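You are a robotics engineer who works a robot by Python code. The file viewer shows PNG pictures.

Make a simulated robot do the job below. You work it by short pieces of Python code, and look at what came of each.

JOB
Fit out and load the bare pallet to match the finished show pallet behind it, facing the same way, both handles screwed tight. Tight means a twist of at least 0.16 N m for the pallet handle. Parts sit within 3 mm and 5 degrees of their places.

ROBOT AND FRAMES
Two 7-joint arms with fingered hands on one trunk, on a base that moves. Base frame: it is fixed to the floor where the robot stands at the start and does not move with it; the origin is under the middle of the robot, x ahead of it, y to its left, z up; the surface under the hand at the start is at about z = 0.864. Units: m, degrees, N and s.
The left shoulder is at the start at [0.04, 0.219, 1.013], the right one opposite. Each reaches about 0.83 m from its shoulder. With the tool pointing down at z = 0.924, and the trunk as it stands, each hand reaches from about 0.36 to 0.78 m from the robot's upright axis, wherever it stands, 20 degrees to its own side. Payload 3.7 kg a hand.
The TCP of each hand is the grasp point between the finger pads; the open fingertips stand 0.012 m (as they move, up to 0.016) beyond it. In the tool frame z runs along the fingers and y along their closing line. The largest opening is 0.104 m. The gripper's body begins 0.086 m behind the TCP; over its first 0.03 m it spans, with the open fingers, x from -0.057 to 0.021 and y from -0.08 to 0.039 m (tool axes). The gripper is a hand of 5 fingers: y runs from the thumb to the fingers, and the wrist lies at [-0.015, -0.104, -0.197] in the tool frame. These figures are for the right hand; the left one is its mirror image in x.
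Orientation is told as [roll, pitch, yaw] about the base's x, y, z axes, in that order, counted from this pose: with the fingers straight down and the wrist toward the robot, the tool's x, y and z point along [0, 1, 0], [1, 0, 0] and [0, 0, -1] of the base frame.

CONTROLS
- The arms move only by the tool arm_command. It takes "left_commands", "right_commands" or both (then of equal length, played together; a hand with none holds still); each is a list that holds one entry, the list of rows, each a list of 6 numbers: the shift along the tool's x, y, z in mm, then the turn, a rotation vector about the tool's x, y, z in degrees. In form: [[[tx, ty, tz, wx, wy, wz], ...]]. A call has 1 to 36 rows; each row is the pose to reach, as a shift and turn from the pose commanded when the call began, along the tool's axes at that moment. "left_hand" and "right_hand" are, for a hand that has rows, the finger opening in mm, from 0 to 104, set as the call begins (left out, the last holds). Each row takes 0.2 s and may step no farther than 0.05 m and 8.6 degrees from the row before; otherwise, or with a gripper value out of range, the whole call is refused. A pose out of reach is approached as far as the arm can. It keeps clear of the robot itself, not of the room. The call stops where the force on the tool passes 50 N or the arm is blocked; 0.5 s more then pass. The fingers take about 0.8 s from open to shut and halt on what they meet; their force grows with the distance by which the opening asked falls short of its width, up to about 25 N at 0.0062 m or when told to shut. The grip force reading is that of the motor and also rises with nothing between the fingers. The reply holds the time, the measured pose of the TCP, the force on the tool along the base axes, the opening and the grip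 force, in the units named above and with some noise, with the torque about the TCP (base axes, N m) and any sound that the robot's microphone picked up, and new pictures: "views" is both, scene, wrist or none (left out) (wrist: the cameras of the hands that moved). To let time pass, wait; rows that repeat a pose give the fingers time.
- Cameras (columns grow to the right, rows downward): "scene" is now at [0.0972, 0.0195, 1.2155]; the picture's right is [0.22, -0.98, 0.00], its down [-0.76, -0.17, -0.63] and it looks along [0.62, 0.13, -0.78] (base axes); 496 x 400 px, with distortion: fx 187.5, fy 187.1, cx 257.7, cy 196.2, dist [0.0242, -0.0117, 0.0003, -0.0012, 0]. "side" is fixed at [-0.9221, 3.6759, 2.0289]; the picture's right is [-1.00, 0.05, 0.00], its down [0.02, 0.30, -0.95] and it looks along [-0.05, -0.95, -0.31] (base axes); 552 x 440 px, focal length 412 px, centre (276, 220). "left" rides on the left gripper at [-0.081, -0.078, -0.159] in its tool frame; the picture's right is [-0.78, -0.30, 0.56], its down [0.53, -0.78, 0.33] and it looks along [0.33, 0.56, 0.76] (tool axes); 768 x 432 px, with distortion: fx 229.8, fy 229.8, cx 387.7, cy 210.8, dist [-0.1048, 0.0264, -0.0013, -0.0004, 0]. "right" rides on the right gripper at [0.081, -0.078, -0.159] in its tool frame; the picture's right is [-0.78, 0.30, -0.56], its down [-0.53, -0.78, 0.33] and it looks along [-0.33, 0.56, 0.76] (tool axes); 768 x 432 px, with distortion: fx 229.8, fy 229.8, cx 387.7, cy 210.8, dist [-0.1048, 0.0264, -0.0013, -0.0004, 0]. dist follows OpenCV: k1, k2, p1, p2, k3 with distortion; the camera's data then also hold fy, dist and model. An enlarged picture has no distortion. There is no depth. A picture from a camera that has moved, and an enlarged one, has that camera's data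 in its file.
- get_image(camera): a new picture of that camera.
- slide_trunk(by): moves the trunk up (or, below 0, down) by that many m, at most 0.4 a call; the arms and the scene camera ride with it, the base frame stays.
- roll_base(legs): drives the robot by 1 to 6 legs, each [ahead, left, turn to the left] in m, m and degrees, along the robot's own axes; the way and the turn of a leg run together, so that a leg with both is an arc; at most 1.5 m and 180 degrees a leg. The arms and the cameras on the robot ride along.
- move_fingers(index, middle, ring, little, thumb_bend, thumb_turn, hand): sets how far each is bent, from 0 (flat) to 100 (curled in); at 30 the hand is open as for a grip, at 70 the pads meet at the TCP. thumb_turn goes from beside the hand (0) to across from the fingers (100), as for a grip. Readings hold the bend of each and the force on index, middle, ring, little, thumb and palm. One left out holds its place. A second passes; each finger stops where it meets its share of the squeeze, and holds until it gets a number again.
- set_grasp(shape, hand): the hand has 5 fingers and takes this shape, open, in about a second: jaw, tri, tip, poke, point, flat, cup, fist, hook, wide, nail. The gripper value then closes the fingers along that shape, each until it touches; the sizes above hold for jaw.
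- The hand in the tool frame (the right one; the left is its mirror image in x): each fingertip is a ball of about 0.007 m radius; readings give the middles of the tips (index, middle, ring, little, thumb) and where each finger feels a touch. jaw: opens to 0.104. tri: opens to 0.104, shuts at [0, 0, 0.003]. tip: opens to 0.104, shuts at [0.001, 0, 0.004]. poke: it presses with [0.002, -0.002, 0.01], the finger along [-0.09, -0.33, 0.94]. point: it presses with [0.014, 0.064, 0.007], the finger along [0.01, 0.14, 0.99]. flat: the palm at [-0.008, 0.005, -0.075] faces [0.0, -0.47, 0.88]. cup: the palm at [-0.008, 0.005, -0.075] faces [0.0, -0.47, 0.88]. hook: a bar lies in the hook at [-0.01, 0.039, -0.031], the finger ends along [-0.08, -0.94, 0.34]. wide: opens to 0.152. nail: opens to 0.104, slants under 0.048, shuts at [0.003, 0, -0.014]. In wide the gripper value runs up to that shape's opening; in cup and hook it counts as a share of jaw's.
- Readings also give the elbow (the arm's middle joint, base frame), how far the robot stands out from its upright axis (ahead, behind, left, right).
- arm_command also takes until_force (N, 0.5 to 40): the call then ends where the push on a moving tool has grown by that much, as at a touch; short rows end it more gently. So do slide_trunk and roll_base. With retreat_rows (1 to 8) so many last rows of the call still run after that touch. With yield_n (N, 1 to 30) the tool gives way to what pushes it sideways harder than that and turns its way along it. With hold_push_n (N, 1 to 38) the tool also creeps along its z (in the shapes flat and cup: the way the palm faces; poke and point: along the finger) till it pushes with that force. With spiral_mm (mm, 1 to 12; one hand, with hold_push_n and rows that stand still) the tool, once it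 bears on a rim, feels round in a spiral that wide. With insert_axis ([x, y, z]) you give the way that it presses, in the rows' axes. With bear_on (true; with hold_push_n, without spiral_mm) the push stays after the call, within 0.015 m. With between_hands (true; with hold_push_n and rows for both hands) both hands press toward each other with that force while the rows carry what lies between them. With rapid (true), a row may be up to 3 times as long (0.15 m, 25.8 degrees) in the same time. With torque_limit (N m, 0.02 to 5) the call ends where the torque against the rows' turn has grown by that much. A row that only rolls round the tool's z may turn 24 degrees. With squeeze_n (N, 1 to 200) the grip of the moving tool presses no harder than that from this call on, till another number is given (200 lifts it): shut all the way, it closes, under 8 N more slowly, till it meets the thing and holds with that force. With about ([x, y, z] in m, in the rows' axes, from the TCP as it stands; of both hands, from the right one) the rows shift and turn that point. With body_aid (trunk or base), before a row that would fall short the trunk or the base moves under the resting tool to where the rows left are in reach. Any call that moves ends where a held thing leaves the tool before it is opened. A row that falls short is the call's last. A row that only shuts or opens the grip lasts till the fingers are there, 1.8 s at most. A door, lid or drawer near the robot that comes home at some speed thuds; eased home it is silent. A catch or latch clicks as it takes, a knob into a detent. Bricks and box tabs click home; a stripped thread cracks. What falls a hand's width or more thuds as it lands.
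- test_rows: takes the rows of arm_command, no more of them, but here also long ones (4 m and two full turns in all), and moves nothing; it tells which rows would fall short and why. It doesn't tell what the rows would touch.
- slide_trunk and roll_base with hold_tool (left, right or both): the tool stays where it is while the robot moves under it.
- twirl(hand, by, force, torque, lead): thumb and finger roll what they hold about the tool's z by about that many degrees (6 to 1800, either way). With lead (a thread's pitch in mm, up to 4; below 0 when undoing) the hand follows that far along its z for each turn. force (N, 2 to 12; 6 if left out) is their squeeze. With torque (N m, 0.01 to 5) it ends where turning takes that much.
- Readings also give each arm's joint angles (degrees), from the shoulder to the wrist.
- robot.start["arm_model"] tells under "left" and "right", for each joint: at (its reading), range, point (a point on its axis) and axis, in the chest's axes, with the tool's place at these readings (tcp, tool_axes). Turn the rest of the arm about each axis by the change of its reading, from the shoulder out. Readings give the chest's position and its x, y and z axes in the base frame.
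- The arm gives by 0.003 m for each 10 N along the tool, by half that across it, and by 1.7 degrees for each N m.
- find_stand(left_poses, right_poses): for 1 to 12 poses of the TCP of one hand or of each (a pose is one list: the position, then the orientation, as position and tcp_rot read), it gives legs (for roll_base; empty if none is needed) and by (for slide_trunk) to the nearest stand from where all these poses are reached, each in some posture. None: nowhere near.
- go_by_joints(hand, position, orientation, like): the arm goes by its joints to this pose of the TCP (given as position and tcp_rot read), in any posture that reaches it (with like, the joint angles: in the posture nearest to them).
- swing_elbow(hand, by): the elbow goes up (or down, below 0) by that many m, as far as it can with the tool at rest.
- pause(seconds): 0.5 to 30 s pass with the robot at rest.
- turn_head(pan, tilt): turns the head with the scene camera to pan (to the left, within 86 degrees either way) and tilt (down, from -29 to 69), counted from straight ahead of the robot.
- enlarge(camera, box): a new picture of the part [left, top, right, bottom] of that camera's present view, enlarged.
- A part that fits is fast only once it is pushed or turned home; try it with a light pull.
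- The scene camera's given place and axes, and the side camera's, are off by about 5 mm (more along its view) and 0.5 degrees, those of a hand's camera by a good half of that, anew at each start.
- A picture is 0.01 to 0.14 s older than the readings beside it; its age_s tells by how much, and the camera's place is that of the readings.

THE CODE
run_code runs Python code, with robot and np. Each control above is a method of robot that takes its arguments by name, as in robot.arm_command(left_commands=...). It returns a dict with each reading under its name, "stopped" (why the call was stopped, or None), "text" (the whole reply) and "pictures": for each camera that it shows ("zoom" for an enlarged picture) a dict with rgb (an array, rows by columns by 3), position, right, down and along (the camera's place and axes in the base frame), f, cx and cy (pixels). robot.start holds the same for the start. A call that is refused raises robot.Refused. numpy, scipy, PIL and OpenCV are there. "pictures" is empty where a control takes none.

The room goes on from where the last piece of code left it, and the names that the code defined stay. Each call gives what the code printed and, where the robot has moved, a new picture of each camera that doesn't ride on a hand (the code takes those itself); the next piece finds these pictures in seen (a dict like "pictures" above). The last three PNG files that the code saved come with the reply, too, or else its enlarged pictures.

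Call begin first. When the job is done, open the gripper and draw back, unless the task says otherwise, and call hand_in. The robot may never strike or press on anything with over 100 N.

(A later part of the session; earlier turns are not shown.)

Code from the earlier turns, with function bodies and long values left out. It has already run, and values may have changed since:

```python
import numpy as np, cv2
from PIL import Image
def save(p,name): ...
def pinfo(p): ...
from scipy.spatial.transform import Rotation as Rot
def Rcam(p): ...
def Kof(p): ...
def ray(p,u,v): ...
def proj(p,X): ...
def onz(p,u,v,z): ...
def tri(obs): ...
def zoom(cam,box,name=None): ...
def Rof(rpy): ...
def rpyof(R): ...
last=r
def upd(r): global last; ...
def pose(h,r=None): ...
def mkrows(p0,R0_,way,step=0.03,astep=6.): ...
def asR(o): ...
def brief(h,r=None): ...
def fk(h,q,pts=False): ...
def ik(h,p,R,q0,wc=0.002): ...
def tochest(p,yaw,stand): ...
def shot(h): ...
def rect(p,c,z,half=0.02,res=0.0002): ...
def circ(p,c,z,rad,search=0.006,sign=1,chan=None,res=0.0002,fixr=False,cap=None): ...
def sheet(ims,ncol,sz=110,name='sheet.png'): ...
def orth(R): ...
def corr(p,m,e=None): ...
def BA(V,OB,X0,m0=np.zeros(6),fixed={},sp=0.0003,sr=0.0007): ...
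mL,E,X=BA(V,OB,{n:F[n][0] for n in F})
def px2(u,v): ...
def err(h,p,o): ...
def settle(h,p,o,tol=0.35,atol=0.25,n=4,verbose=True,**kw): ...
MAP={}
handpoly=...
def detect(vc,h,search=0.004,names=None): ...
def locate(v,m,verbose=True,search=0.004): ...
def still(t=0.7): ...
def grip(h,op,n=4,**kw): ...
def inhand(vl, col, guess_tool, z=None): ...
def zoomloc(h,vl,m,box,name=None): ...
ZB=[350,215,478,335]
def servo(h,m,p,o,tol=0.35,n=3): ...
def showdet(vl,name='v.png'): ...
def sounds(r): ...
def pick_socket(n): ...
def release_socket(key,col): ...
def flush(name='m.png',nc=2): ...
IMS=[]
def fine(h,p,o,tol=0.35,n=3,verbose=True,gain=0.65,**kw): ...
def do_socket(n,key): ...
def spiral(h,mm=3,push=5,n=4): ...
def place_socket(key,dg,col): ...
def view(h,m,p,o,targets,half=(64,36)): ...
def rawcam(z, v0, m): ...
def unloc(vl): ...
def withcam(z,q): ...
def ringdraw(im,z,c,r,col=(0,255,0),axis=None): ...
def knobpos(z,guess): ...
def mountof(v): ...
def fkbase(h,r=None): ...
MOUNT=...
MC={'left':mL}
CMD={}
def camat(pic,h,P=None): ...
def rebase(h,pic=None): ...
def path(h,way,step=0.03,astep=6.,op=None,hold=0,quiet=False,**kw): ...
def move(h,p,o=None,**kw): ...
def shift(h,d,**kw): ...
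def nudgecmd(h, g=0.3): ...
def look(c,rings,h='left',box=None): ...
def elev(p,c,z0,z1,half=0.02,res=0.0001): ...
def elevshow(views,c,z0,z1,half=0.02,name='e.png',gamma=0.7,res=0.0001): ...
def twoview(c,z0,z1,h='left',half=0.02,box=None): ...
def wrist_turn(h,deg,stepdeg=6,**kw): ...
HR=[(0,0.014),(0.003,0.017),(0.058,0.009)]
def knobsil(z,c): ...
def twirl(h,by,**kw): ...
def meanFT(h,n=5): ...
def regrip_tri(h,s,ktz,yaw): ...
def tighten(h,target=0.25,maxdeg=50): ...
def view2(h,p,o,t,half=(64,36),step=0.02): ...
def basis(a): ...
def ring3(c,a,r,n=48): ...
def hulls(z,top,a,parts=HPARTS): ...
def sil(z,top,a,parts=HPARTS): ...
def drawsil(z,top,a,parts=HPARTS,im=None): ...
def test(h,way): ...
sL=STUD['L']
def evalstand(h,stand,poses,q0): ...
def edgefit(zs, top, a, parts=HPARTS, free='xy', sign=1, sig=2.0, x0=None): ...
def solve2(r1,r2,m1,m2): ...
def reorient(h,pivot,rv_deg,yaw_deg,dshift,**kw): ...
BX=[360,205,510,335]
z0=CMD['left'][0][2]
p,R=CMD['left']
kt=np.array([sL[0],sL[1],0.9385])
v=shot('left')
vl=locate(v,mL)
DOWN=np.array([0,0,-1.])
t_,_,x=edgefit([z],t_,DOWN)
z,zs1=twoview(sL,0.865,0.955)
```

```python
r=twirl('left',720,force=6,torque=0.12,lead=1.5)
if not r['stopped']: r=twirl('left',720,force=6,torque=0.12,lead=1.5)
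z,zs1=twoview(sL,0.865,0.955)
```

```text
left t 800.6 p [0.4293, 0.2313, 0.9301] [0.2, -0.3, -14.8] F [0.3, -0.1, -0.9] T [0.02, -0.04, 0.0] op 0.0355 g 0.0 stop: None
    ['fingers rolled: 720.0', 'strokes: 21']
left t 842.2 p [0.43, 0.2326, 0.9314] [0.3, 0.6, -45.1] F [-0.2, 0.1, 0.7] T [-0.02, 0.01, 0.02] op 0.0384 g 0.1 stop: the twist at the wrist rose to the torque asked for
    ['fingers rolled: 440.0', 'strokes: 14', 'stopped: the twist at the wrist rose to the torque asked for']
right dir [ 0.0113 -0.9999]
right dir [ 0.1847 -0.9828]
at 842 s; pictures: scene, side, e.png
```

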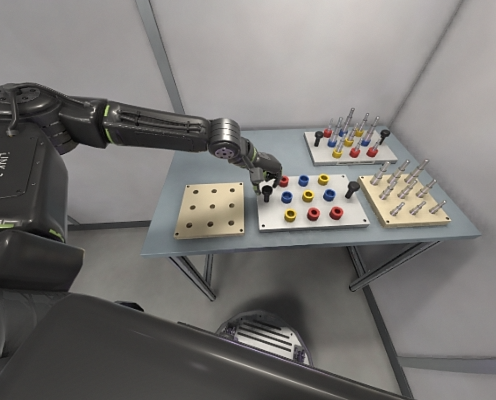

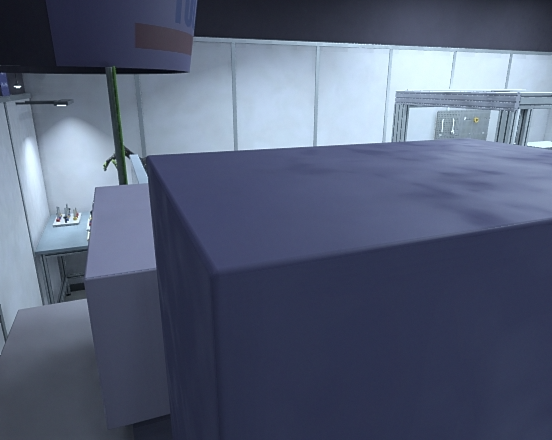

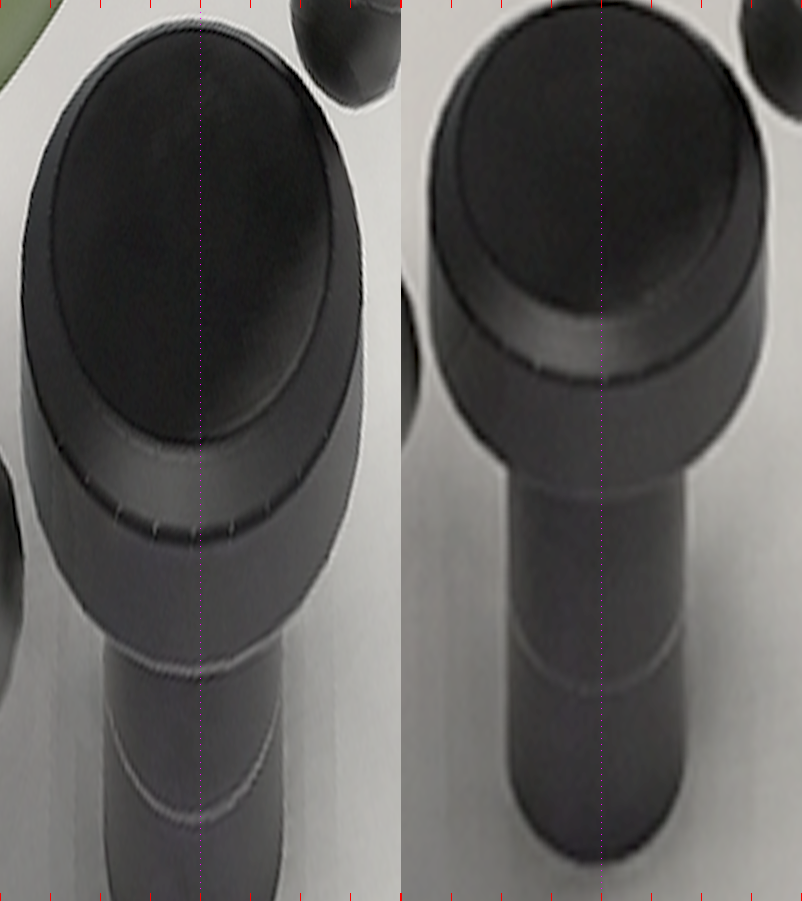

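```python
regrip_tri('left',sL,0.9330,-10)
tighten('left'); look([*CMD['left'][0][:2],0.933],HR); flush()
```

```text
left t 843.0 p [0.43, 0.2326, 0.9313] [0.3, 0.6, -45.1] F [0.2, 0.4, -0.7] T [0.0, 0.0, 0.0] op 0.0509 g 0.1 stop: None
   fing [0.1, 0.0, 0.0, 0.0, 0.0, 0.1] [[0.0, 0.0328, 0.0038], [0.0091, -0.0041, -0.0483], [0.0002, -0.0337, 0.0031]]
left t 849.8 p [0.4294, 0.2295, 0.975] [0.1, -0.3, -9.9] F [-0.7, -0.3, -0.6] T [0.03, -0.02, -0.01] op 0.0533 g 0.0 stop: None
   fing [0.1, 0.0, 0.0, 0.0, 0.0, 0.0] [[-0.0087, 0.0339, 0.0043], [0.0093, 0.0341, 0.0037], [0.0005, -0.0337, 0.0032]]
knob rel [  0.0631   0.6412 -13.    ]
left t 855.1 p [0.4287, 0.2303, 0.9271] [0.0, -0.3, -9.9] F [0.1, -0.8, 0.0] T [0.01, 0.01, 0.01] op 0.0535 g 0.2 stop: None
zero [-0.05   0.028  0.088] [ 0.002 -0.008  0.016]
left t 860.5 p [0.429, 0.2305, 0.9271] [0.0, -0.3, -9.9] F [0.4, -0.1, -0.2] T [-0.01, -0.04, -0.07] op 0.0239 g 20.4 stop: None
   fing [9.3, 8.4, 0.0, 0.0, 18.9, 0.0] [[-0.0085, 0.0188, 0.0035], [0.0097, 0.0203, 0.0046], [0.0005, -0.021, 0.0039]]
gripped [ 0.06   -0.498  -0.1413] [-0.0087 -0.0087 -0.036 ]
3 [0.0, 0.0, -12.8] Tz 0.061 F [-0.1  0.5 -0.2] [10.5, 9.8, 0.0, 0.0, 19.8, 0.0]
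6 [0.0, 0.0, -15.5] Tz 0.231 F [ 0.7 -0.3 -0.1] [10.4, 10.8, 0.0, 0.0, 19.5, 0.0]
7.5 [0.2, -0.1, -17.0] Tz 0.247 F [ 2.6 -1.1  0.1] [11.0, 11.6, 0.0, 0.0, 19.0, 0.0]
9.0 [0.2, -0.1, -18.5] Tz 0.267 F [ 0.6 -0.8 -0. ] [10.5, 11.1, 0.2, 0.1, 19.9, 0.1]
   confirm 0.267
at 874 s; pictures: scene, side, m.png
```

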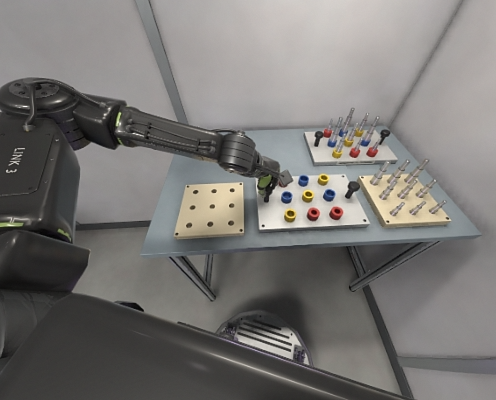

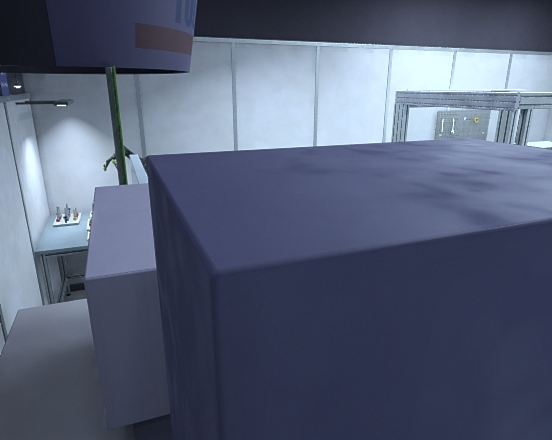

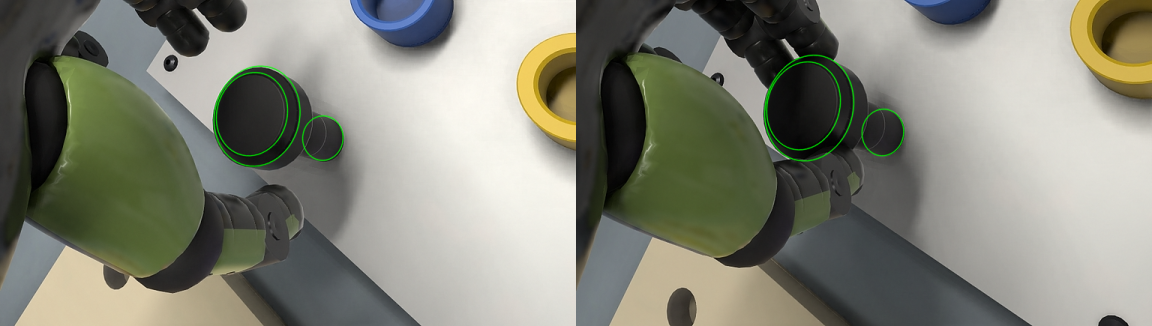

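```python
grip('left',54,n=4,squeeze_n=10); rebase('left')
shift('left',[0,0,0.03],step=0.004,quiet=True); shift('left',[0,0,0.06],step=0.015,quiet=True)
move('left',[0.42,0.52,1.10],0,step=0.02,astep=3,hold=2); print(last['left_joint angles'],last['left_elbow'])
print(last['right_joint angles'],last['right_position'])
for st in [(-0.04,0.138,0,1.17),(-0.04,0.138,0,1.22),(-0.02,0.11,0,1.22)]:
  for yw in (0,20,45,63):
    poses=[([0.48,-0.16,0.94],yw),([0.645,-0.235,0.97],yw),([0.645,-0.235,1.1],yw),([0.52,-0.28,0.94],yw),([0.427,0.014,1.1],yw),([0.427,0.014,0.94],yw),([0.383,0.147,1.1],yw),([0.383,0.147,0.96],yw),([0.516,0.191,0.94],yw),([0.516,0.191,1.1],yw)]
    print(st,yw,evalstand('right',st,poses,[70,45,65,90,-55,70,-50]))
print(ik('right',*tochest([0.5,0,1.05],20,(-0.04,0.138,0,1.22)),np.array([70,45,65,90,-55,70,-50.])))
print(ik('right',*tochest([0.5,0,1.05],20,(-0.04,0.138,0,1.22)),np.array(last['right_joint angles'])))
print(fk('right',last['right_joint angles'],True)[2])
```

```text
left t 876.0 p [0.4289, 0.2315, 0.927] [0.0, 0.0, -19.0] F [0.4, 0.0, 0.0] T [0.01, 0.03, 0.0] op 0.0545 g 0.1 stop: None
   fing [0.0, 0.0, 0.1, 0.1, 0.1, 0.1] [[-0.009, 0.034, 0.0036], [0.008, 0.0353, 0.0044], [0.0002, -0.0345, 0.0026]]
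left t 883.6 p [0.4199, 0.5202, 1.1003] [-0.2, -0.1, -0.2] F [0.3, 0.3, 0.2] T [0.0, 0.02, 0.01] op 0.0545 g 0.1 stop: None
[122.8, 78.8, -101.3, 109.8, 84.1, -75.5, 31.7] [0.0696, 0.6661, 1.2054]
[134.1, 47.6, -79.5, 95.9, -83.4, 105.1, -130.4] [0.3785, -0.0803, 1.3098]
(-0.04, 0.138, 0, 1.17) 0 [(0, 35, 108), (0, 4, 51), (1, 0, 45), (0, 17, 87), (0, 28, 116), (0, 23, 121), (0, 32, 112), (0, 27, 117), (0, 28, 81), (0, 28, 76)]
(-0.04, 0.138, 0, 1.17) 20 [(0, 14, 103), (19, 0, 63), (24, 0, 62), (10, 0, 88), (0, 29, 115), (0, 24, 120), (0, 30, 114), (0, 24, 119), (0, 34, 83), (0, 34, 79)]
(-0.04, 0.138, 0, 1.17) 45 [(16, 0, 105), (40, 0, 77), (48, 0, 77), (33, 0, 96), (0, 10, 109), (0, 16, 114), (0, 32, 112), (0, 27, 117), (0, 19, 80), (0, 11, 75)]
(-0.04, 0.138, 0, 1.17) 63 [(33, 0, 109), (51, 0, 81), (60, 0, 86), (49, 0, 99), (15, 0, 108), (9, 0, 113), (0, 9, 107), (0, 15, 112), (8, 0, 80), (13, 0, 78)]
(-0.04, 0.138, 0, 1.22) 0 [(0, 35, 106), (0, 5, 50), (0, 2, 49), (0, 19, 85), (0, 24, 119), (0, 25, 119), (0, 29, 115), (0, 28, 115), (0, 28, 79), (0, 29, 80)]
(-0.04, 0.138, 0, 1.22) 20 [(0, 16, 101), (18, 0, 62), (21, 0, 63), (9, 0, 86), (0, 25, 118), (0, 26, 118), (0, 26, 117), (0, 26, 118), (0, 34, 82), (0, 34, 82)]
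(-0.04, 0.138, 0, 1.22) 45 [(14, 0, 102), (38, 0, 74), (44, 0, 78), (30, 0, 93), (0, 11, 112), (0, 19, 112), (0, 29, 115), (0, 28, 116), (0, 21, 78), (0, 14, 78)]
(-0.04, 0.138, 0, 1.22) 63 [(29, 0, 105), (48, 0, 77), (56, 0, 85), (44, 0, 94), (14, 0, 112), (6, 0, 109), (0, 11, 110), (0, 19, 111), (8, 0, 78), (11, 0, 80)]
(-0.02, 0.11, 0, 1.22) 0 [(0, 31, 112), (0, 16, 62), (0, 12, 61), (0, 27, 94), (0, 22, 121), (0, 22, 121), (0, 29, 114), (0, 29, 115), (0, 24, 80), (0, 25, 80)]
(-0.02, 0.11, 0, 1.22) 20 [(0, 25, 108), (12, 0, 66), (14, 0, 67), (4, 0, 90), (0, 22, 121), (0, 23, 121), (0, 26, 117), (0, 26, 118), (0, 30, 83), (0, 31, 83)]
(-0.02, 0.11, 0, 1.22) 45 [(9, 0, 106), (33, 0, 78), (39, 0, 81), (26, 0, 97), (0, 19, 116), (0, 27, 116), (0, 27, 116), (0, 27, 117), (0, 28, 80), (0, 20, 80)]
(-0.02, 0.11, 0, 1.22) 63 [(25, 0, 109), (44, 0, 82), (52, 0, 89), (42, 0, 99), (7, 0, 113), (2, 0, 111), (0, 18, 112), (0, 27, 112), (4, 0, 77), (6, 0, 79)]
(array([  97.9221,   44.1863,  -95.4966,  103.4181, -110.0891,   61.0348, -134.1387]), np.float64(2.603949321771076e-06), np.float64(37.86128661475857))
(array([  97.9224,   44.1863,  -95.4969,  103.4181, -110.089 ,   61.0347, -134.1386]), np.float64(2.6033449091136196e-06), np.float64(37.861366154159015))
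[[ 0.0394 -0.1528  0.0003]
 [ 0.0394 -0.2213  0.0001]
 [ 0.0855 -0.2917  0.0447]
 [ 0.2008 -0.4426  0.1614]
 [ 0.2433 -0.3872  0.2269]
 [ 0.3115 -0.2411  0.3437]
 [ 0.3446 -0.2409  0.2998]]
at 884 s; pictures: scene, side
```

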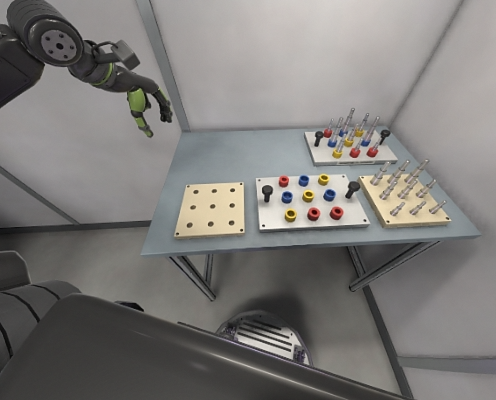

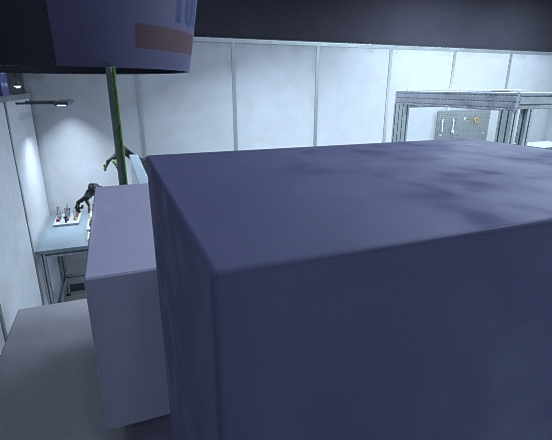

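```python
for st in [(-0.04,0.138,0,1.21),(-0.03,0.10,0,1.21),(-0.03,0.06,0,1.21)]:
  for yw in (-27,-10):
    poses=[([0.48,-0.16,0.94],yw),([0.645,-0.235,0.97],yw),([0.645,-0.235,1.12],yw),([0.52,-0.28,0.94],yw),([0.427,0.014,1.12],yw),([0.427,0.014,0.94],yw),([0.383,0.147,1.12],yw),([0.383,0.147,0.96],yw),([0.516,0.191,0.94],yw),([0.516,0.191,1.12],yw)]
    print(st,yw,evalstand('right',st,poses,last['right_joint angles']))
```

```text
(-0.04, 0.138, 0, 1.21) -27 [(0, 30, 108), (0, 46, 54), (0, 36, 50), (0, 36, 90), (0, 27, 113), (0, 29, 115), (0, 27, 105), (0, 26, 108), (0, 18, 69), (0, 18, 67)]
(-0.04, 0.138, 0, 1.21) -10 [(0, 32, 108), (0, 22, 54), (0, 15, 49), (0, 35, 88), (0, 27, 116), (0, 25, 118), (0, 32, 111), (0, 30, 113), (0, 25, 77), (0, 25, 75)]
(-0.03, 0.1, 0, 1.21) -27 [(0, 30, 111), (0, 46, 62), (0, 42, 58), (0, 34, 96), (0, 27, 111), (0, 30, 113), (0, 22, 100), (0, 19, 103), (0, 12, 63), (0, 12, 61)]
(-0.03, 0.1, 0, 1.21) -10 [(0, 30, 112), (0, 32, 62), (0, 24, 58), (0, 41, 95), (0, 28, 115), (0, 26, 117), (0, 29, 106), (0, 25, 109), (0, 18, 72), (0, 19, 70)]
(-0.03, 0.06, 0, 1.21) -27 [(0, 32, 110), (0, 45, 63), (0, 41, 60), (0, 32, 99), (0, 27, 107), (0, 30, 108), (0, 16, 92), (0, 13, 95), (0, 4, 52), (0, 3, 49)]
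(-0.03, 0.06, 0, 1.21) -10 [(0, 29, 112), (0, 39, 64), (0, 30, 61), (0, 37, 98), (0, 32, 111), (0, 30, 113), (0, 22, 99), (0, 19, 102), (0, 11, 63), (0, 11, 60)]
at 884 s; pictures: none, as the robot has not moved
```

```python
upd(robot.slide_trunk(by=0.04)); upd(robot.set_grasp(shape='tri',hand='right')); grip('right',30,n=3); still(0.6)
pic=robot.get_image(camera='right')['pictures']['right']; pic['tcp']=pose('right')
MOUNT['right']=(np.array([0.0812,-0.0779,-0.1591]),Rot.from_rotvec(mountof(pic)[1],degrees=True).as_matrix()); print(mountof(pic)); MC['right']=np.zeros(6)
rebase('right',pic); rebase('left')
VR=[]
plan=[([0.46,-0.06,1.10],[0,0,-27]),([0.48,0.02,1.02],[0,0,-27]),([0.50,0.06,1.02],[0,0,15]),([0.48,0.02,1.02],[22,0,-10]),([0.48,0.02,1.03],[-20,0,-10]),([0.50,0.0,1.04],[0,-22,-10]),([0.46,0.02,1.04],[0,20,-30]),([0.52,-0.12,1.08],[0,0,-60]),([0.56,-0.22,1.08],[0,0,-27]),([0.63,-0.25,1.09],[0,0,-20]),([0.52,-0.30,1.07],[0,0,-27])]
print(test('right',plan))
for p,o in plan[:3]:
    move('right',p,o,step=0.02,astep=4,hold=2); still(0.8); v=shot('right'); rebase('right',v); VR.append(v); print(last['right_joint angles'],last['right_elbow'])
Image.fromarray(np.vstack([v['rgb'] for v in VR])).save('v.png')
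```

```text
right t 887.5 p [0.3784, -0.0805, 1.3509] [0.0, 0.1, 0.1] F [-0.4, -0.4, -0.1] T [0.01, -0.01, -0.01] op 0.0292 g 0.0 stop: None
   fing [0.0, 0.0, 0.0, 0.1, 0.0, 0.1] [[0.0085, 0.0226, 0.0043], [-0.0078, 0.0225, 0.0047], [-0.0008, -0.0238, 0.0029]]
(array([  81.0367,  -78.5389, -160.4632]), array([-38.655 ,  38.46  , 143.5906]))
every row is in reach
right t 891.5 p [0.4607, -0.06, 1.0985] [0.0, -0.2, -26.9] F [0.4, 0.2, 1.1] T [0.01, 0.0, -0.02] op 0.0297 g 0.0 stop: None
[110.0, 45.1, -97.6, 112.7, -111.8, 92.8, -87.4] [0.2237, -0.289, 1.2897]
right t 894.1 p [0.4802, 0.0191, 1.0204] [-0.1, -0.1, -26.9] F [0.4, 0.1, 1.0] T [-0.01, -0.02, 0.01] op 0.0297 g 0.0 stop: None
[100.7, 30.4, -101.1, 106.1, -119.0, 90.4, -76.2] [0.2771, -0.2206, 1.2587]
right t 897.6 p [0.4998, 0.0611, 1.0214] [0.1, 0.1, 14.8] F [0.7, 0.6, 0.4] T [0.0, 0.0, 0.02] op 0.0297 g 0.0 stop: None
[98.8, 34.9, -99.4, 102.9, -116.2, 63.3, -118.2] [0.2654, -0.2441, 1.2466]
at 898 s; pictures: scene, side, v.png
```

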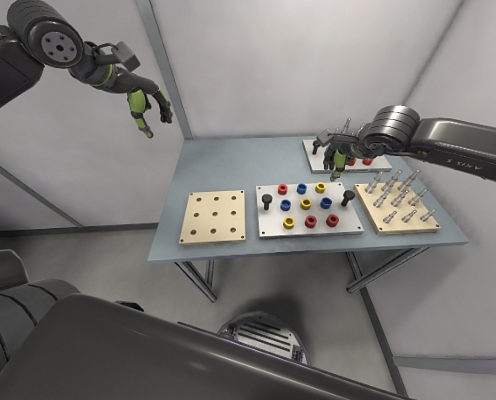

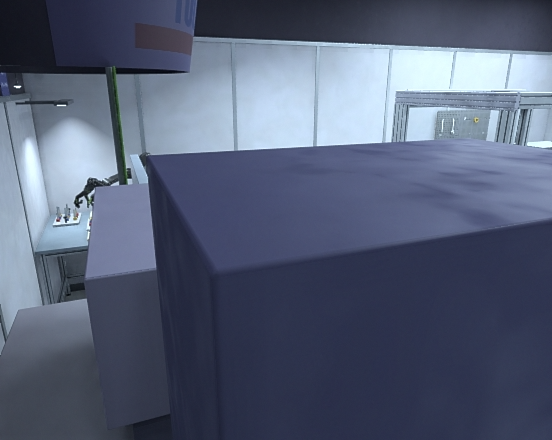

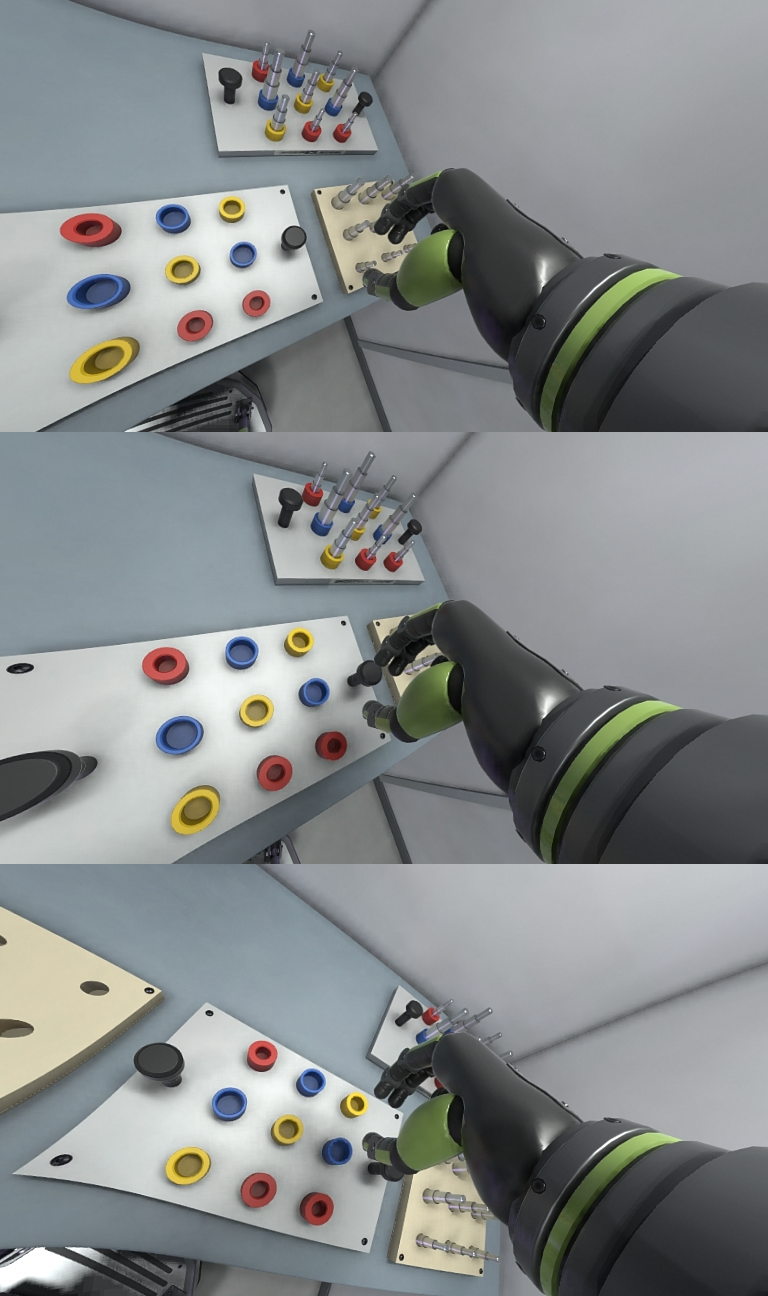

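```python
for p,o in plan[3:]:
    move('right',p,o,step=0.015,astep=3,hold=2,quiet=True); still(0.8); v=shot('right'); rebase('right',v); VR.append(v)
print(last['right_joint angles'],last['right_elbow'])
Image.fromarray(np.vstack([np.hstack([VR[i]['rgb'],VR[i+1]['rgb']]) for i in range(3,10,2)])).save('v.png')
```

```text
[108.7, 65.8, -103.4, 88.4, -111.4, 69.9, -126.7] [0.1425, -0.3605, 1.2467]
at 929 s; pictures: scene, side, v.png
```

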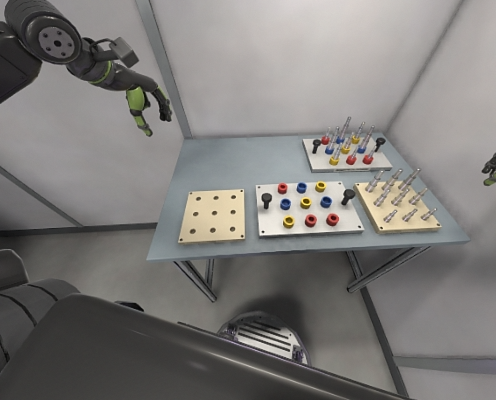

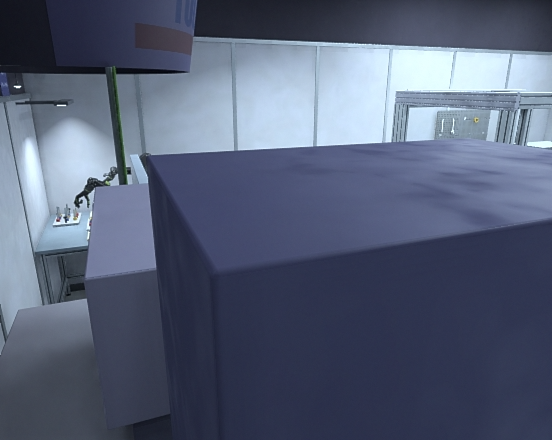

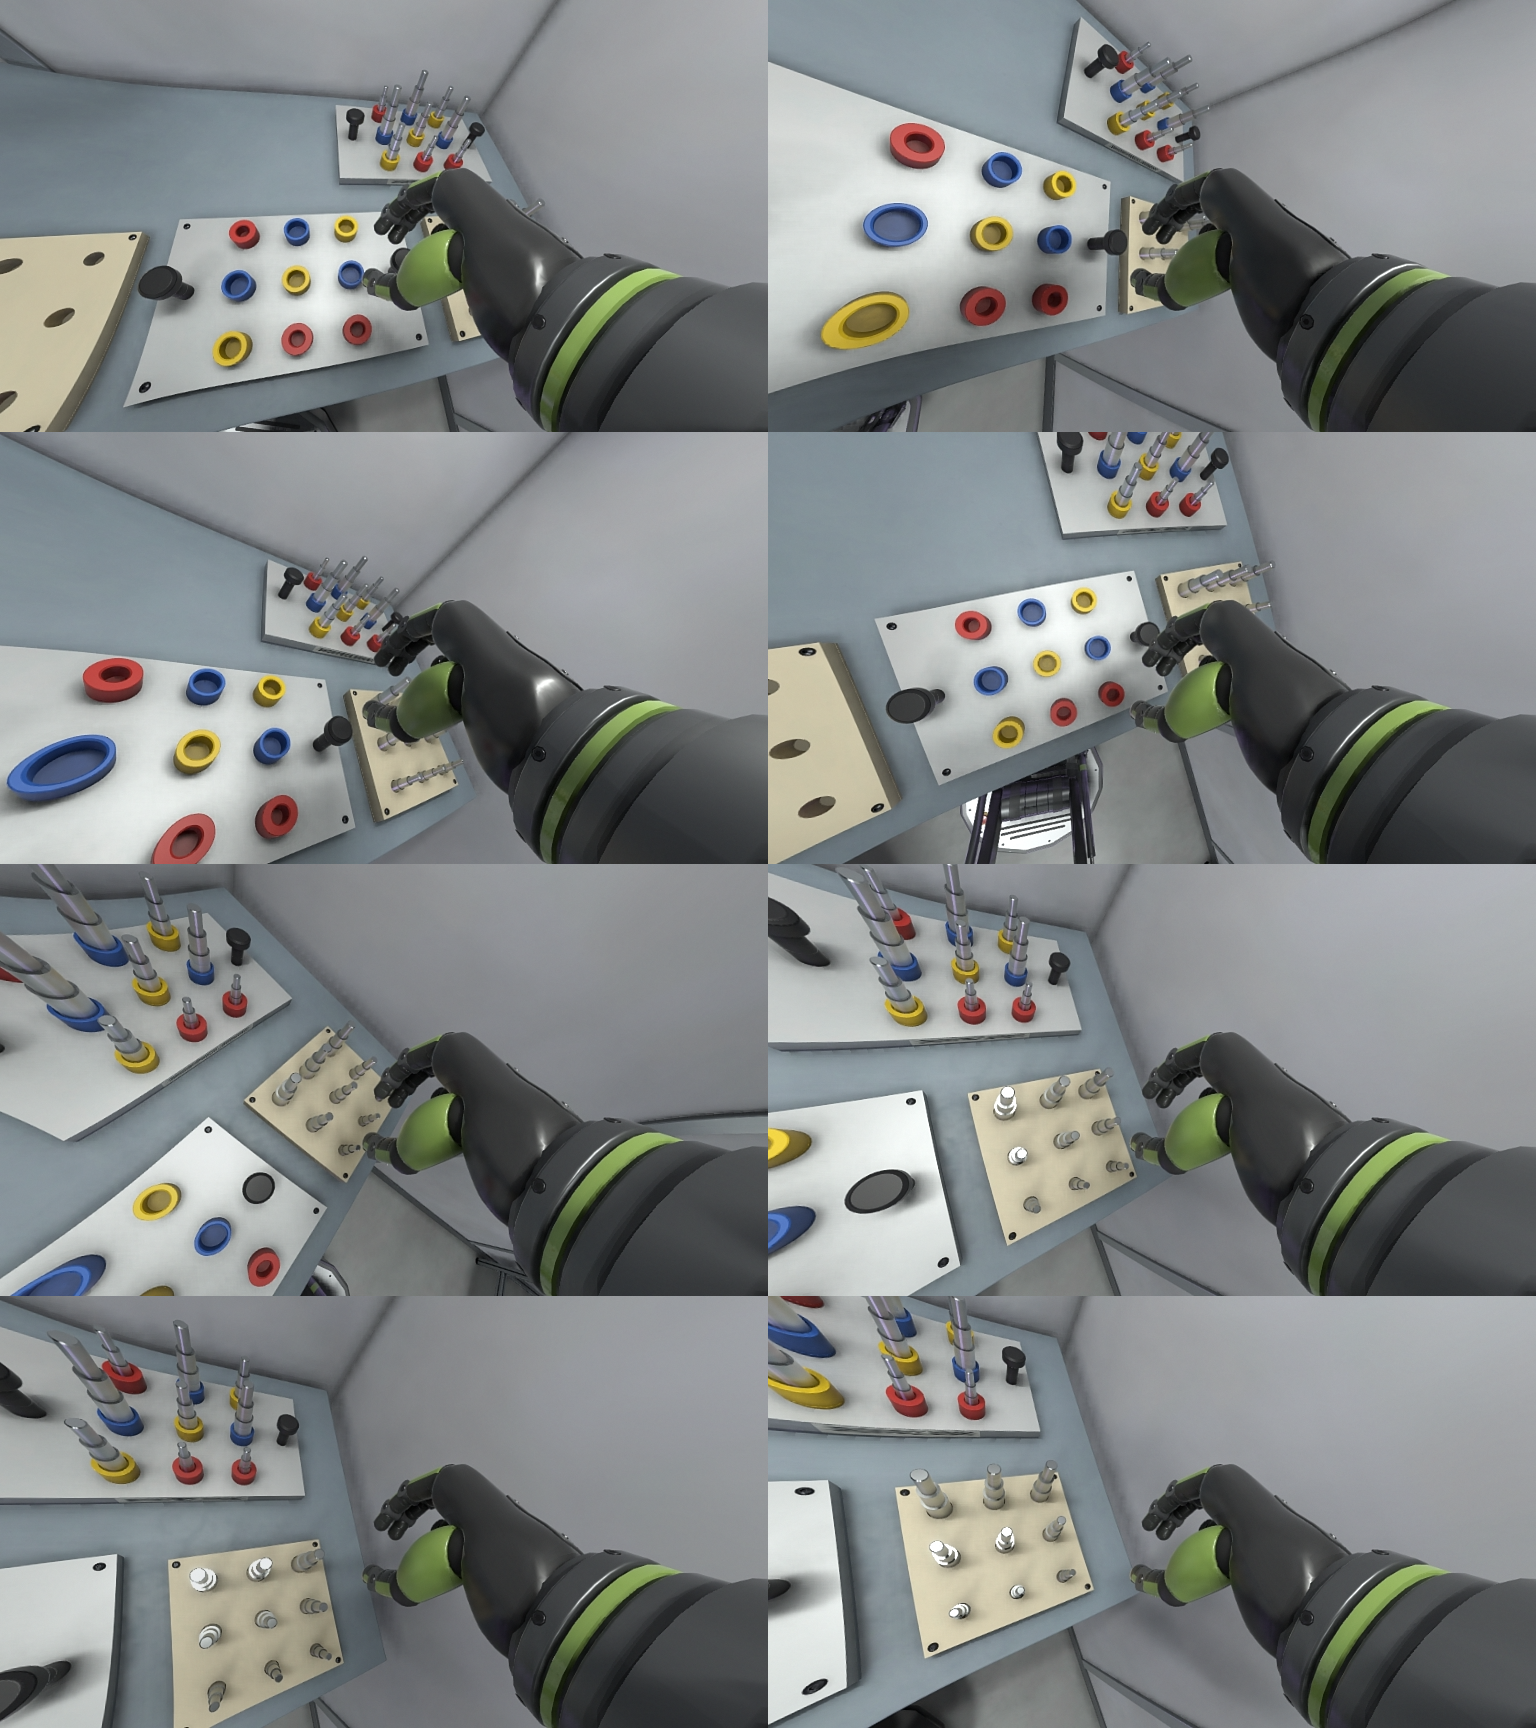

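```python
MOUNT['right']=(np.array([0.0812,-0.0779,-0.1591]),Rot.from_rotvec(np.mean([mountof(v)[1] for v in VR],0),degrees=True).as_matrix()); print(np.mean([mountof(v)[0] for v in VR],0))
def avgpose(v,h):
    p,R=v['tcp']; t,Rm=MOUNT[h]; Rc=orth(Rcam(v))@Rm.T; R=R@Rot.from_rotvec(0.5*Rot.from_matrix(R.T@Rc).as_rotvec()).as_matrix()
    return 0.5*(p+np.array(v['position'])-R@t),R
MC['right']=np.zeros(6)
VN=[camat(v,'right',avgpose(v,'right')) for v in VR]
hp=handpoly['left'].copy(); hp[:,0]=775-hp[:,0]; handpoly['right']=hp
for n,uv1,uv2 in [('uBL',(975-768,1097-864),(905-768,1492-1296)),('uFL',(1012-768,1236-864),(933-768,1647-1296)),('uFR',(1132-768,1174-864),(1088-768,1587-1296))]:
    P,e=tri([(VN[8],*uv1),(VN[10],*uv2)]); print(n,P,np.array(e)); MAP[n]=dict(c=np.array([*onz(VN[10],*uv2,0.88)[:2],0.88]),r=0.0043,sign=1,chan=None)
OB=[];ims=[];names=[n for n in MAP if n[0] in 'sPu']
for k,v in enumerate(VN):
    det=detect(v,'right',0.008,names)
    for n in names:
        if n in det: OB.append((k,n,det[n]['uv'])); ims.append(det[n]['vis'])
        else: ims.append(np.zeros((9,9,3),np.uint8))
sheet(ims,len(names),90); print(names,len(OB))
```

```text
[  80.8707  -78.4652 -158.913 ]
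uBL [ 0.6198 -0.0783  0.8758] [0.1 0.1]
uFL [ 0.446  -0.1358  0.8755] [0.1 0.1]
uFR [ 0.5033 -0.3111  0.8725] [0.7 0.7]
['s-1-1', 's-11', 's1-1', 's11', 'P-1-1', 'P-10', 'P11', 'P1-1', 'P0-1', 'P10', 'P00', 'P01', 'P-11', 'uBL', 'uFL', 'uFR'] 94
at 929 s; pictures: sheet.png
```

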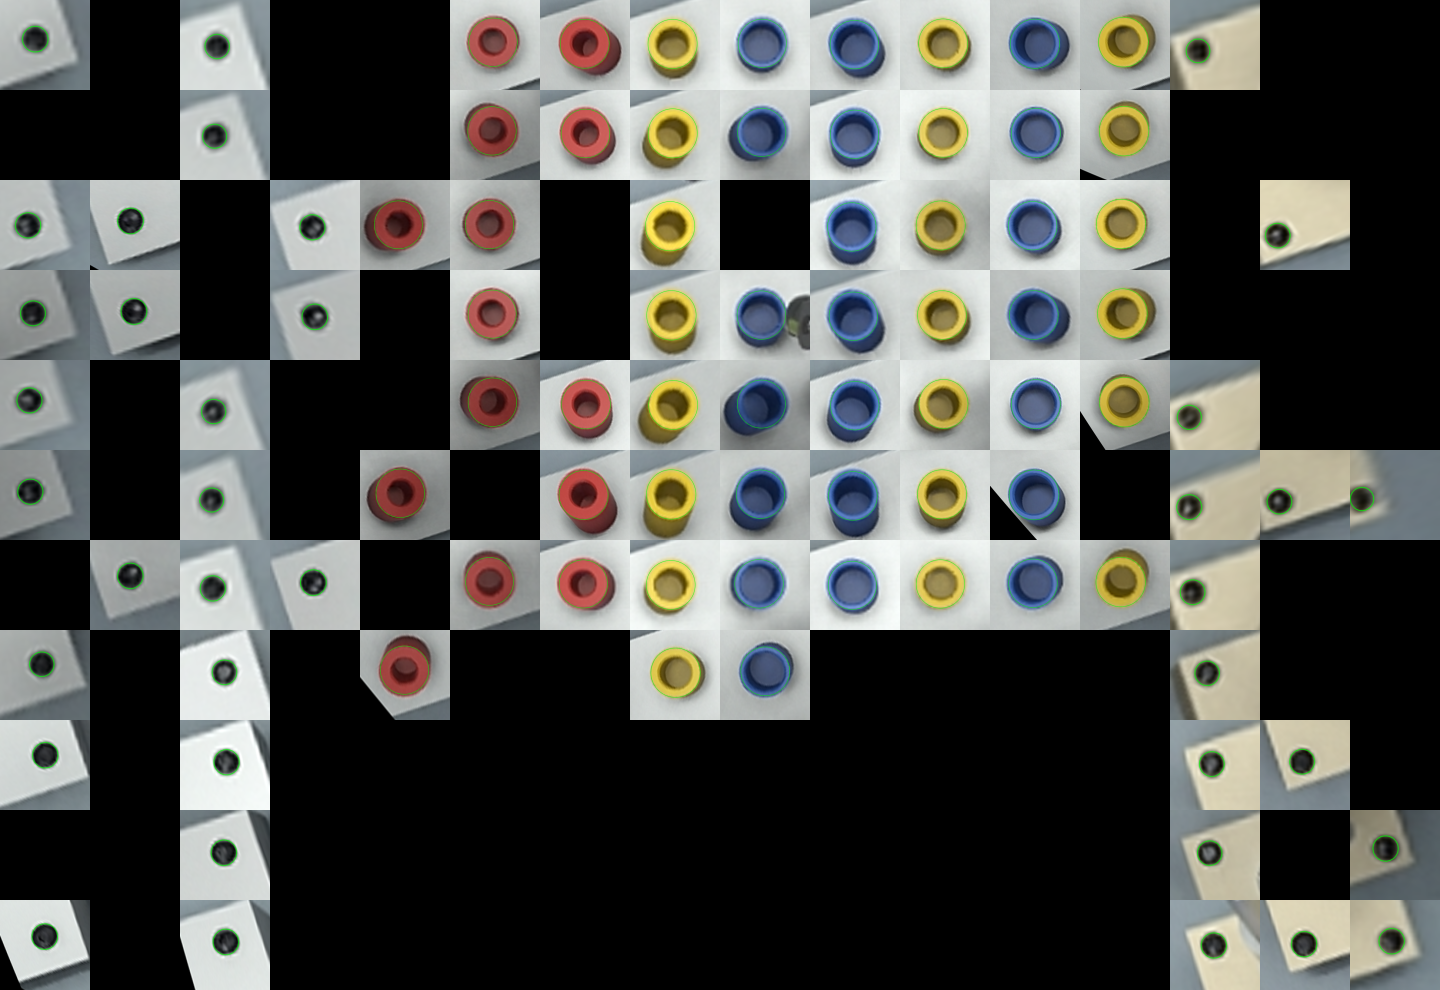

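```python
mR,ER,XR=BA(VN,[o for o in OB if not (o[0]==5 and o[1]=='uFR')],{n:MAP[n]['c'] for n in names},sp=0.0005,sr=0.0018)
for n in XR: print(n,XR[n],((XR[n]-MAP[n]['c'])*1000).round(1))
```

```text
rms px 0.07384539795501548 mount [ 1.0732  0.9481 -2.2478] [-0.0766  0.2105 -0.1706]
sd mount [1.0276 1.0053 1.0437]
[[-0.01  0.02  0.08 -0.02 -0.01 -0.04]
 [-0.22  0.13  0.15  0.03  0.05 -0.05]
 [-0.01 -0.38 -0.43  0.01  0.05  0.06]
 [ 0.21  0.18 -0.09  0.03 -0.05 -0.04]
 [-0.32  0.47 -0.03  0.03  0.03 -0.  ]
 [ 0.24 -0.04  0.06 -0.04 -0.02 -0.08]
 [-0.   -0.9  -0.07 -0.08  0.01  0.09]
 [ 0.09 -0.1   0.18 -0.02 -0.03  0.03]
 [-0.07  0.3   0.07  0.09  0.02 -0.03]
 [ 0.19 -0.05  0.22 -0.01 -0.05  0.03]
 [-0.12  0.01 -0.22 -0.01  0.03  0.02]]
P-1-1 [0.4265 0.0144 0.8943] [-0.8  0.5 -1.2]
P-10 [0.4043 0.0806 0.8929] [-0.9  0.3 -2.6]
P-11 [0.3824 0.147  0.8953] [-0.8  0.1 -0.2]
P0-1 [0.4932 0.0363 0.8942] [-0.8  0.3 -1.3]
P00 [0.4707 0.1027 0.8951] [-1.2  0.2 -0.4]
P01 [0.4484 0.1683 0.8946] [-1.5 -0.7 -0.9]
P1-1 [0.5595 0.0583 0.8954] [-1.   0.2 -0.1]
P10 [0.5369 0.1241 0.8947] [-1.6 -0.5 -0.8]
P11 [0.5152 0.1905 0.8949] [-1.3 -0.6 -0.6]
s-1-1 [ 0.431  -0.072   0.8726] [-0.7  0.1 -2.7]
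s-11 [0.3344 0.218  0.8729] [-0.7 -0.6 -1.4]
s1-1 [ 0.6076 -0.0133  0.8722] [-0.8  0.2 -2.9]
s11 [0.5107 0.2767 0.8723] [-1.5 -0.6 -1.7]
uBL [ 0.6177 -0.0784  0.8744] [-0.6  1.3 -5.6]
uFL [ 0.4429 -0.1365  0.8746] [-3.5  0.1 -5.4]
uFR [ 0.5012 -0.3107  0.875 ] [-1.3 -2.4 -5. ]
at 929 s; pictures: none, as the robot has not moved
```

```python
MC['right']=mR
for n in XR: MAP[n]['c']=XR[n].copy()
for n in ['tBR','tFR']: MAP.pop(n,None)
VRC=[corr(v,mR,ER[k]) for k,v in enumerate(VN)]
T10={'LL':(920,1476),'LM':(994,1470),'LR':(1051,1466),'ML':(936,1547),'MM':(1007,1533),'MR':(1060,1522),'SL':(954,1613),'SM':(1019,1591),'SR':(1071,1575)}
T9={'LL':(199,1575),'LM':(265,1565),'LR':(318,1556),'ML':(206,1642),'MM':(271,1622),'MR':(322,1608),'SL':(213,1706),'SM':(279,1677),'SR':(327,1657)}
T8={'LL':(1008,1093),'LM':(1064,1082),'LR':(1107,1074),'ML':(1021,1154),'MM':(1073,1137),'MR':(1114,1124),'SL':(1035,1210),'SM':(1085,1185),'SR':(1124,1167)}
SH={}
for n in T10:
    SH[n],e=tri([(VRC[10],T10[n][0]-768,T10[n][1]-1296),(VRC[9],T9[n][0],T9[n][1]-1296),(VRC[8],T8[n][0]-768,T8[n][1]-864)]); print(n,SH[n],np.array(e))
def viewR(p,o,t,half=(64,36)):
    move('right',p,o,step=0.015,astep=3,hold=2,quiet=True); still(0.8); v=shot('right'); rebase('right',v)
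    v2=camat(v,'right'); v2['tcp']=CMD['right']; vl=locate(dict(v,**{k:camat(dict(v),'right')[k] for k in ('position','right','down','along')},tcp=CMD['right']),np.zeros(6))
    zs_=[]
    for tt in t:
        u=proj(vl,tt)[0]; zs_.append(withcam(zoom('right',[u[0]-half[0],u[1]-half[1],u[0]+half[0],u[1]+half[1]]),vl))
    return vl,zs_
vA,zA=viewR([0.38,-0.30,1.03],-27,[[0.56,-0.2,0.92]],(120,68))
save(zA[0],'z.png')
elevshow([zA[0]],SH['SL'],0.86,1.0,0.02,name='e.png',res=0.0002)
```

```text
LL [ 0.6011 -0.1161  0.9688] [0.3 0.4 0.2]
LM [ 0.6193 -0.1742  0.971 ] [0.6 0.4 0.3]
LR [ 0.6386 -0.2321  0.9684] [1.3 0.6 1.2]
ML [ 0.5394 -0.1356  0.9456] [0.2 0.2 0.3]
MM [ 0.5591 -0.1953  0.9388] [1.  0.2 1.1]
MR [ 0.577  -0.2534  0.9405] [1.4 1.1 2.2]
SL [ 0.477  -0.1557  0.9229] [0.7 0.2 0.6]
SM [ 0.4974 -0.2152  0.9237] [0.9 1.  0.3]
SR [ 0.5149 -0.275   0.9194] [0.5 0.4 0.3]
loc n 5 med 0.07 out [] tcp off mm [ 0.18 -0.25  0.88] rot [ 0.02 -0.07  0.04]
right dir [ 0.2562 -0.9666]
at 933 s; pictures: scene, side, z.png, e.png
```

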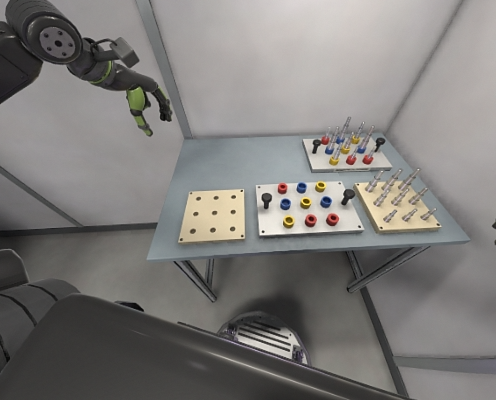

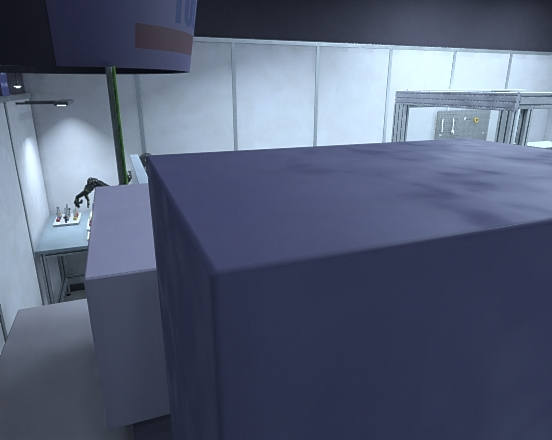

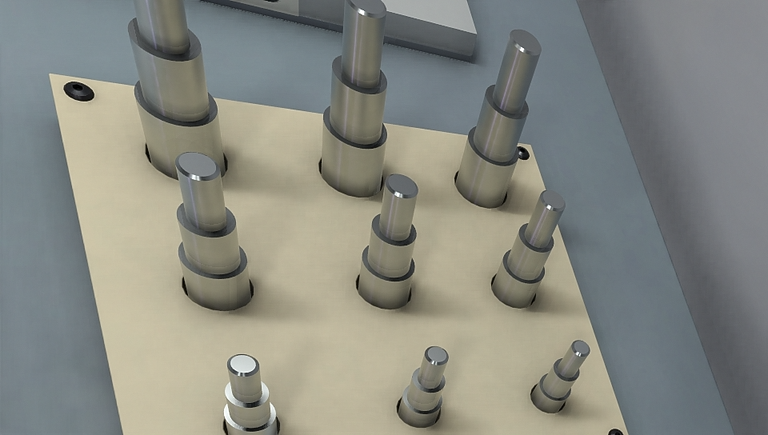

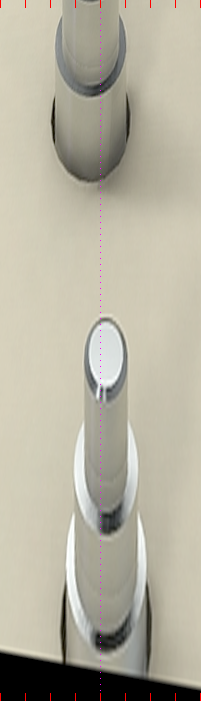

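```python
zA2=withcam(zoom('right',[*(proj(vA,[0.58,-0.2,0.93])[0]-[150,95]),*(proj(vA,[0.58,-0.2,0.93])[0]+[150,95])]),vA)
move('right',[0.47,-0.25,1.06],-27,step=0.015,quiet=True)
vB,zB=viewR([0.60,-0.26,1.05],-27,[[0.56,-0.19,0.935]],(170,110))
vC,zC=viewR([0.50,-0.16,1.05],-27,[[0.56,-0.19,0.935]],(105,70))
ims=[]
for z in (zA2,zB[0],zC[0]):
    im=z['rgb'].copy()
    for n in SH: u=proj(z,SH[n])[0]; cv2.circle(im,(int(u[0]),int(u[1])),1,(255,0,0),-1)
    ims.append(im)
Image.fromarray(np.vstack(ims)).save('m.png')
```

```text
loc n 2 med 0.03 out [] tcp off mm [0.18 0.2  0.23] rot [ 0.   -0.    0.07]
loc n 7 med 0.11 out [] tcp off mm [ 0.32 -0.15  0.4 ] rot [-0.08 -0.04  0.  ]
at 941 s; pictures: scene, side, m.png
```

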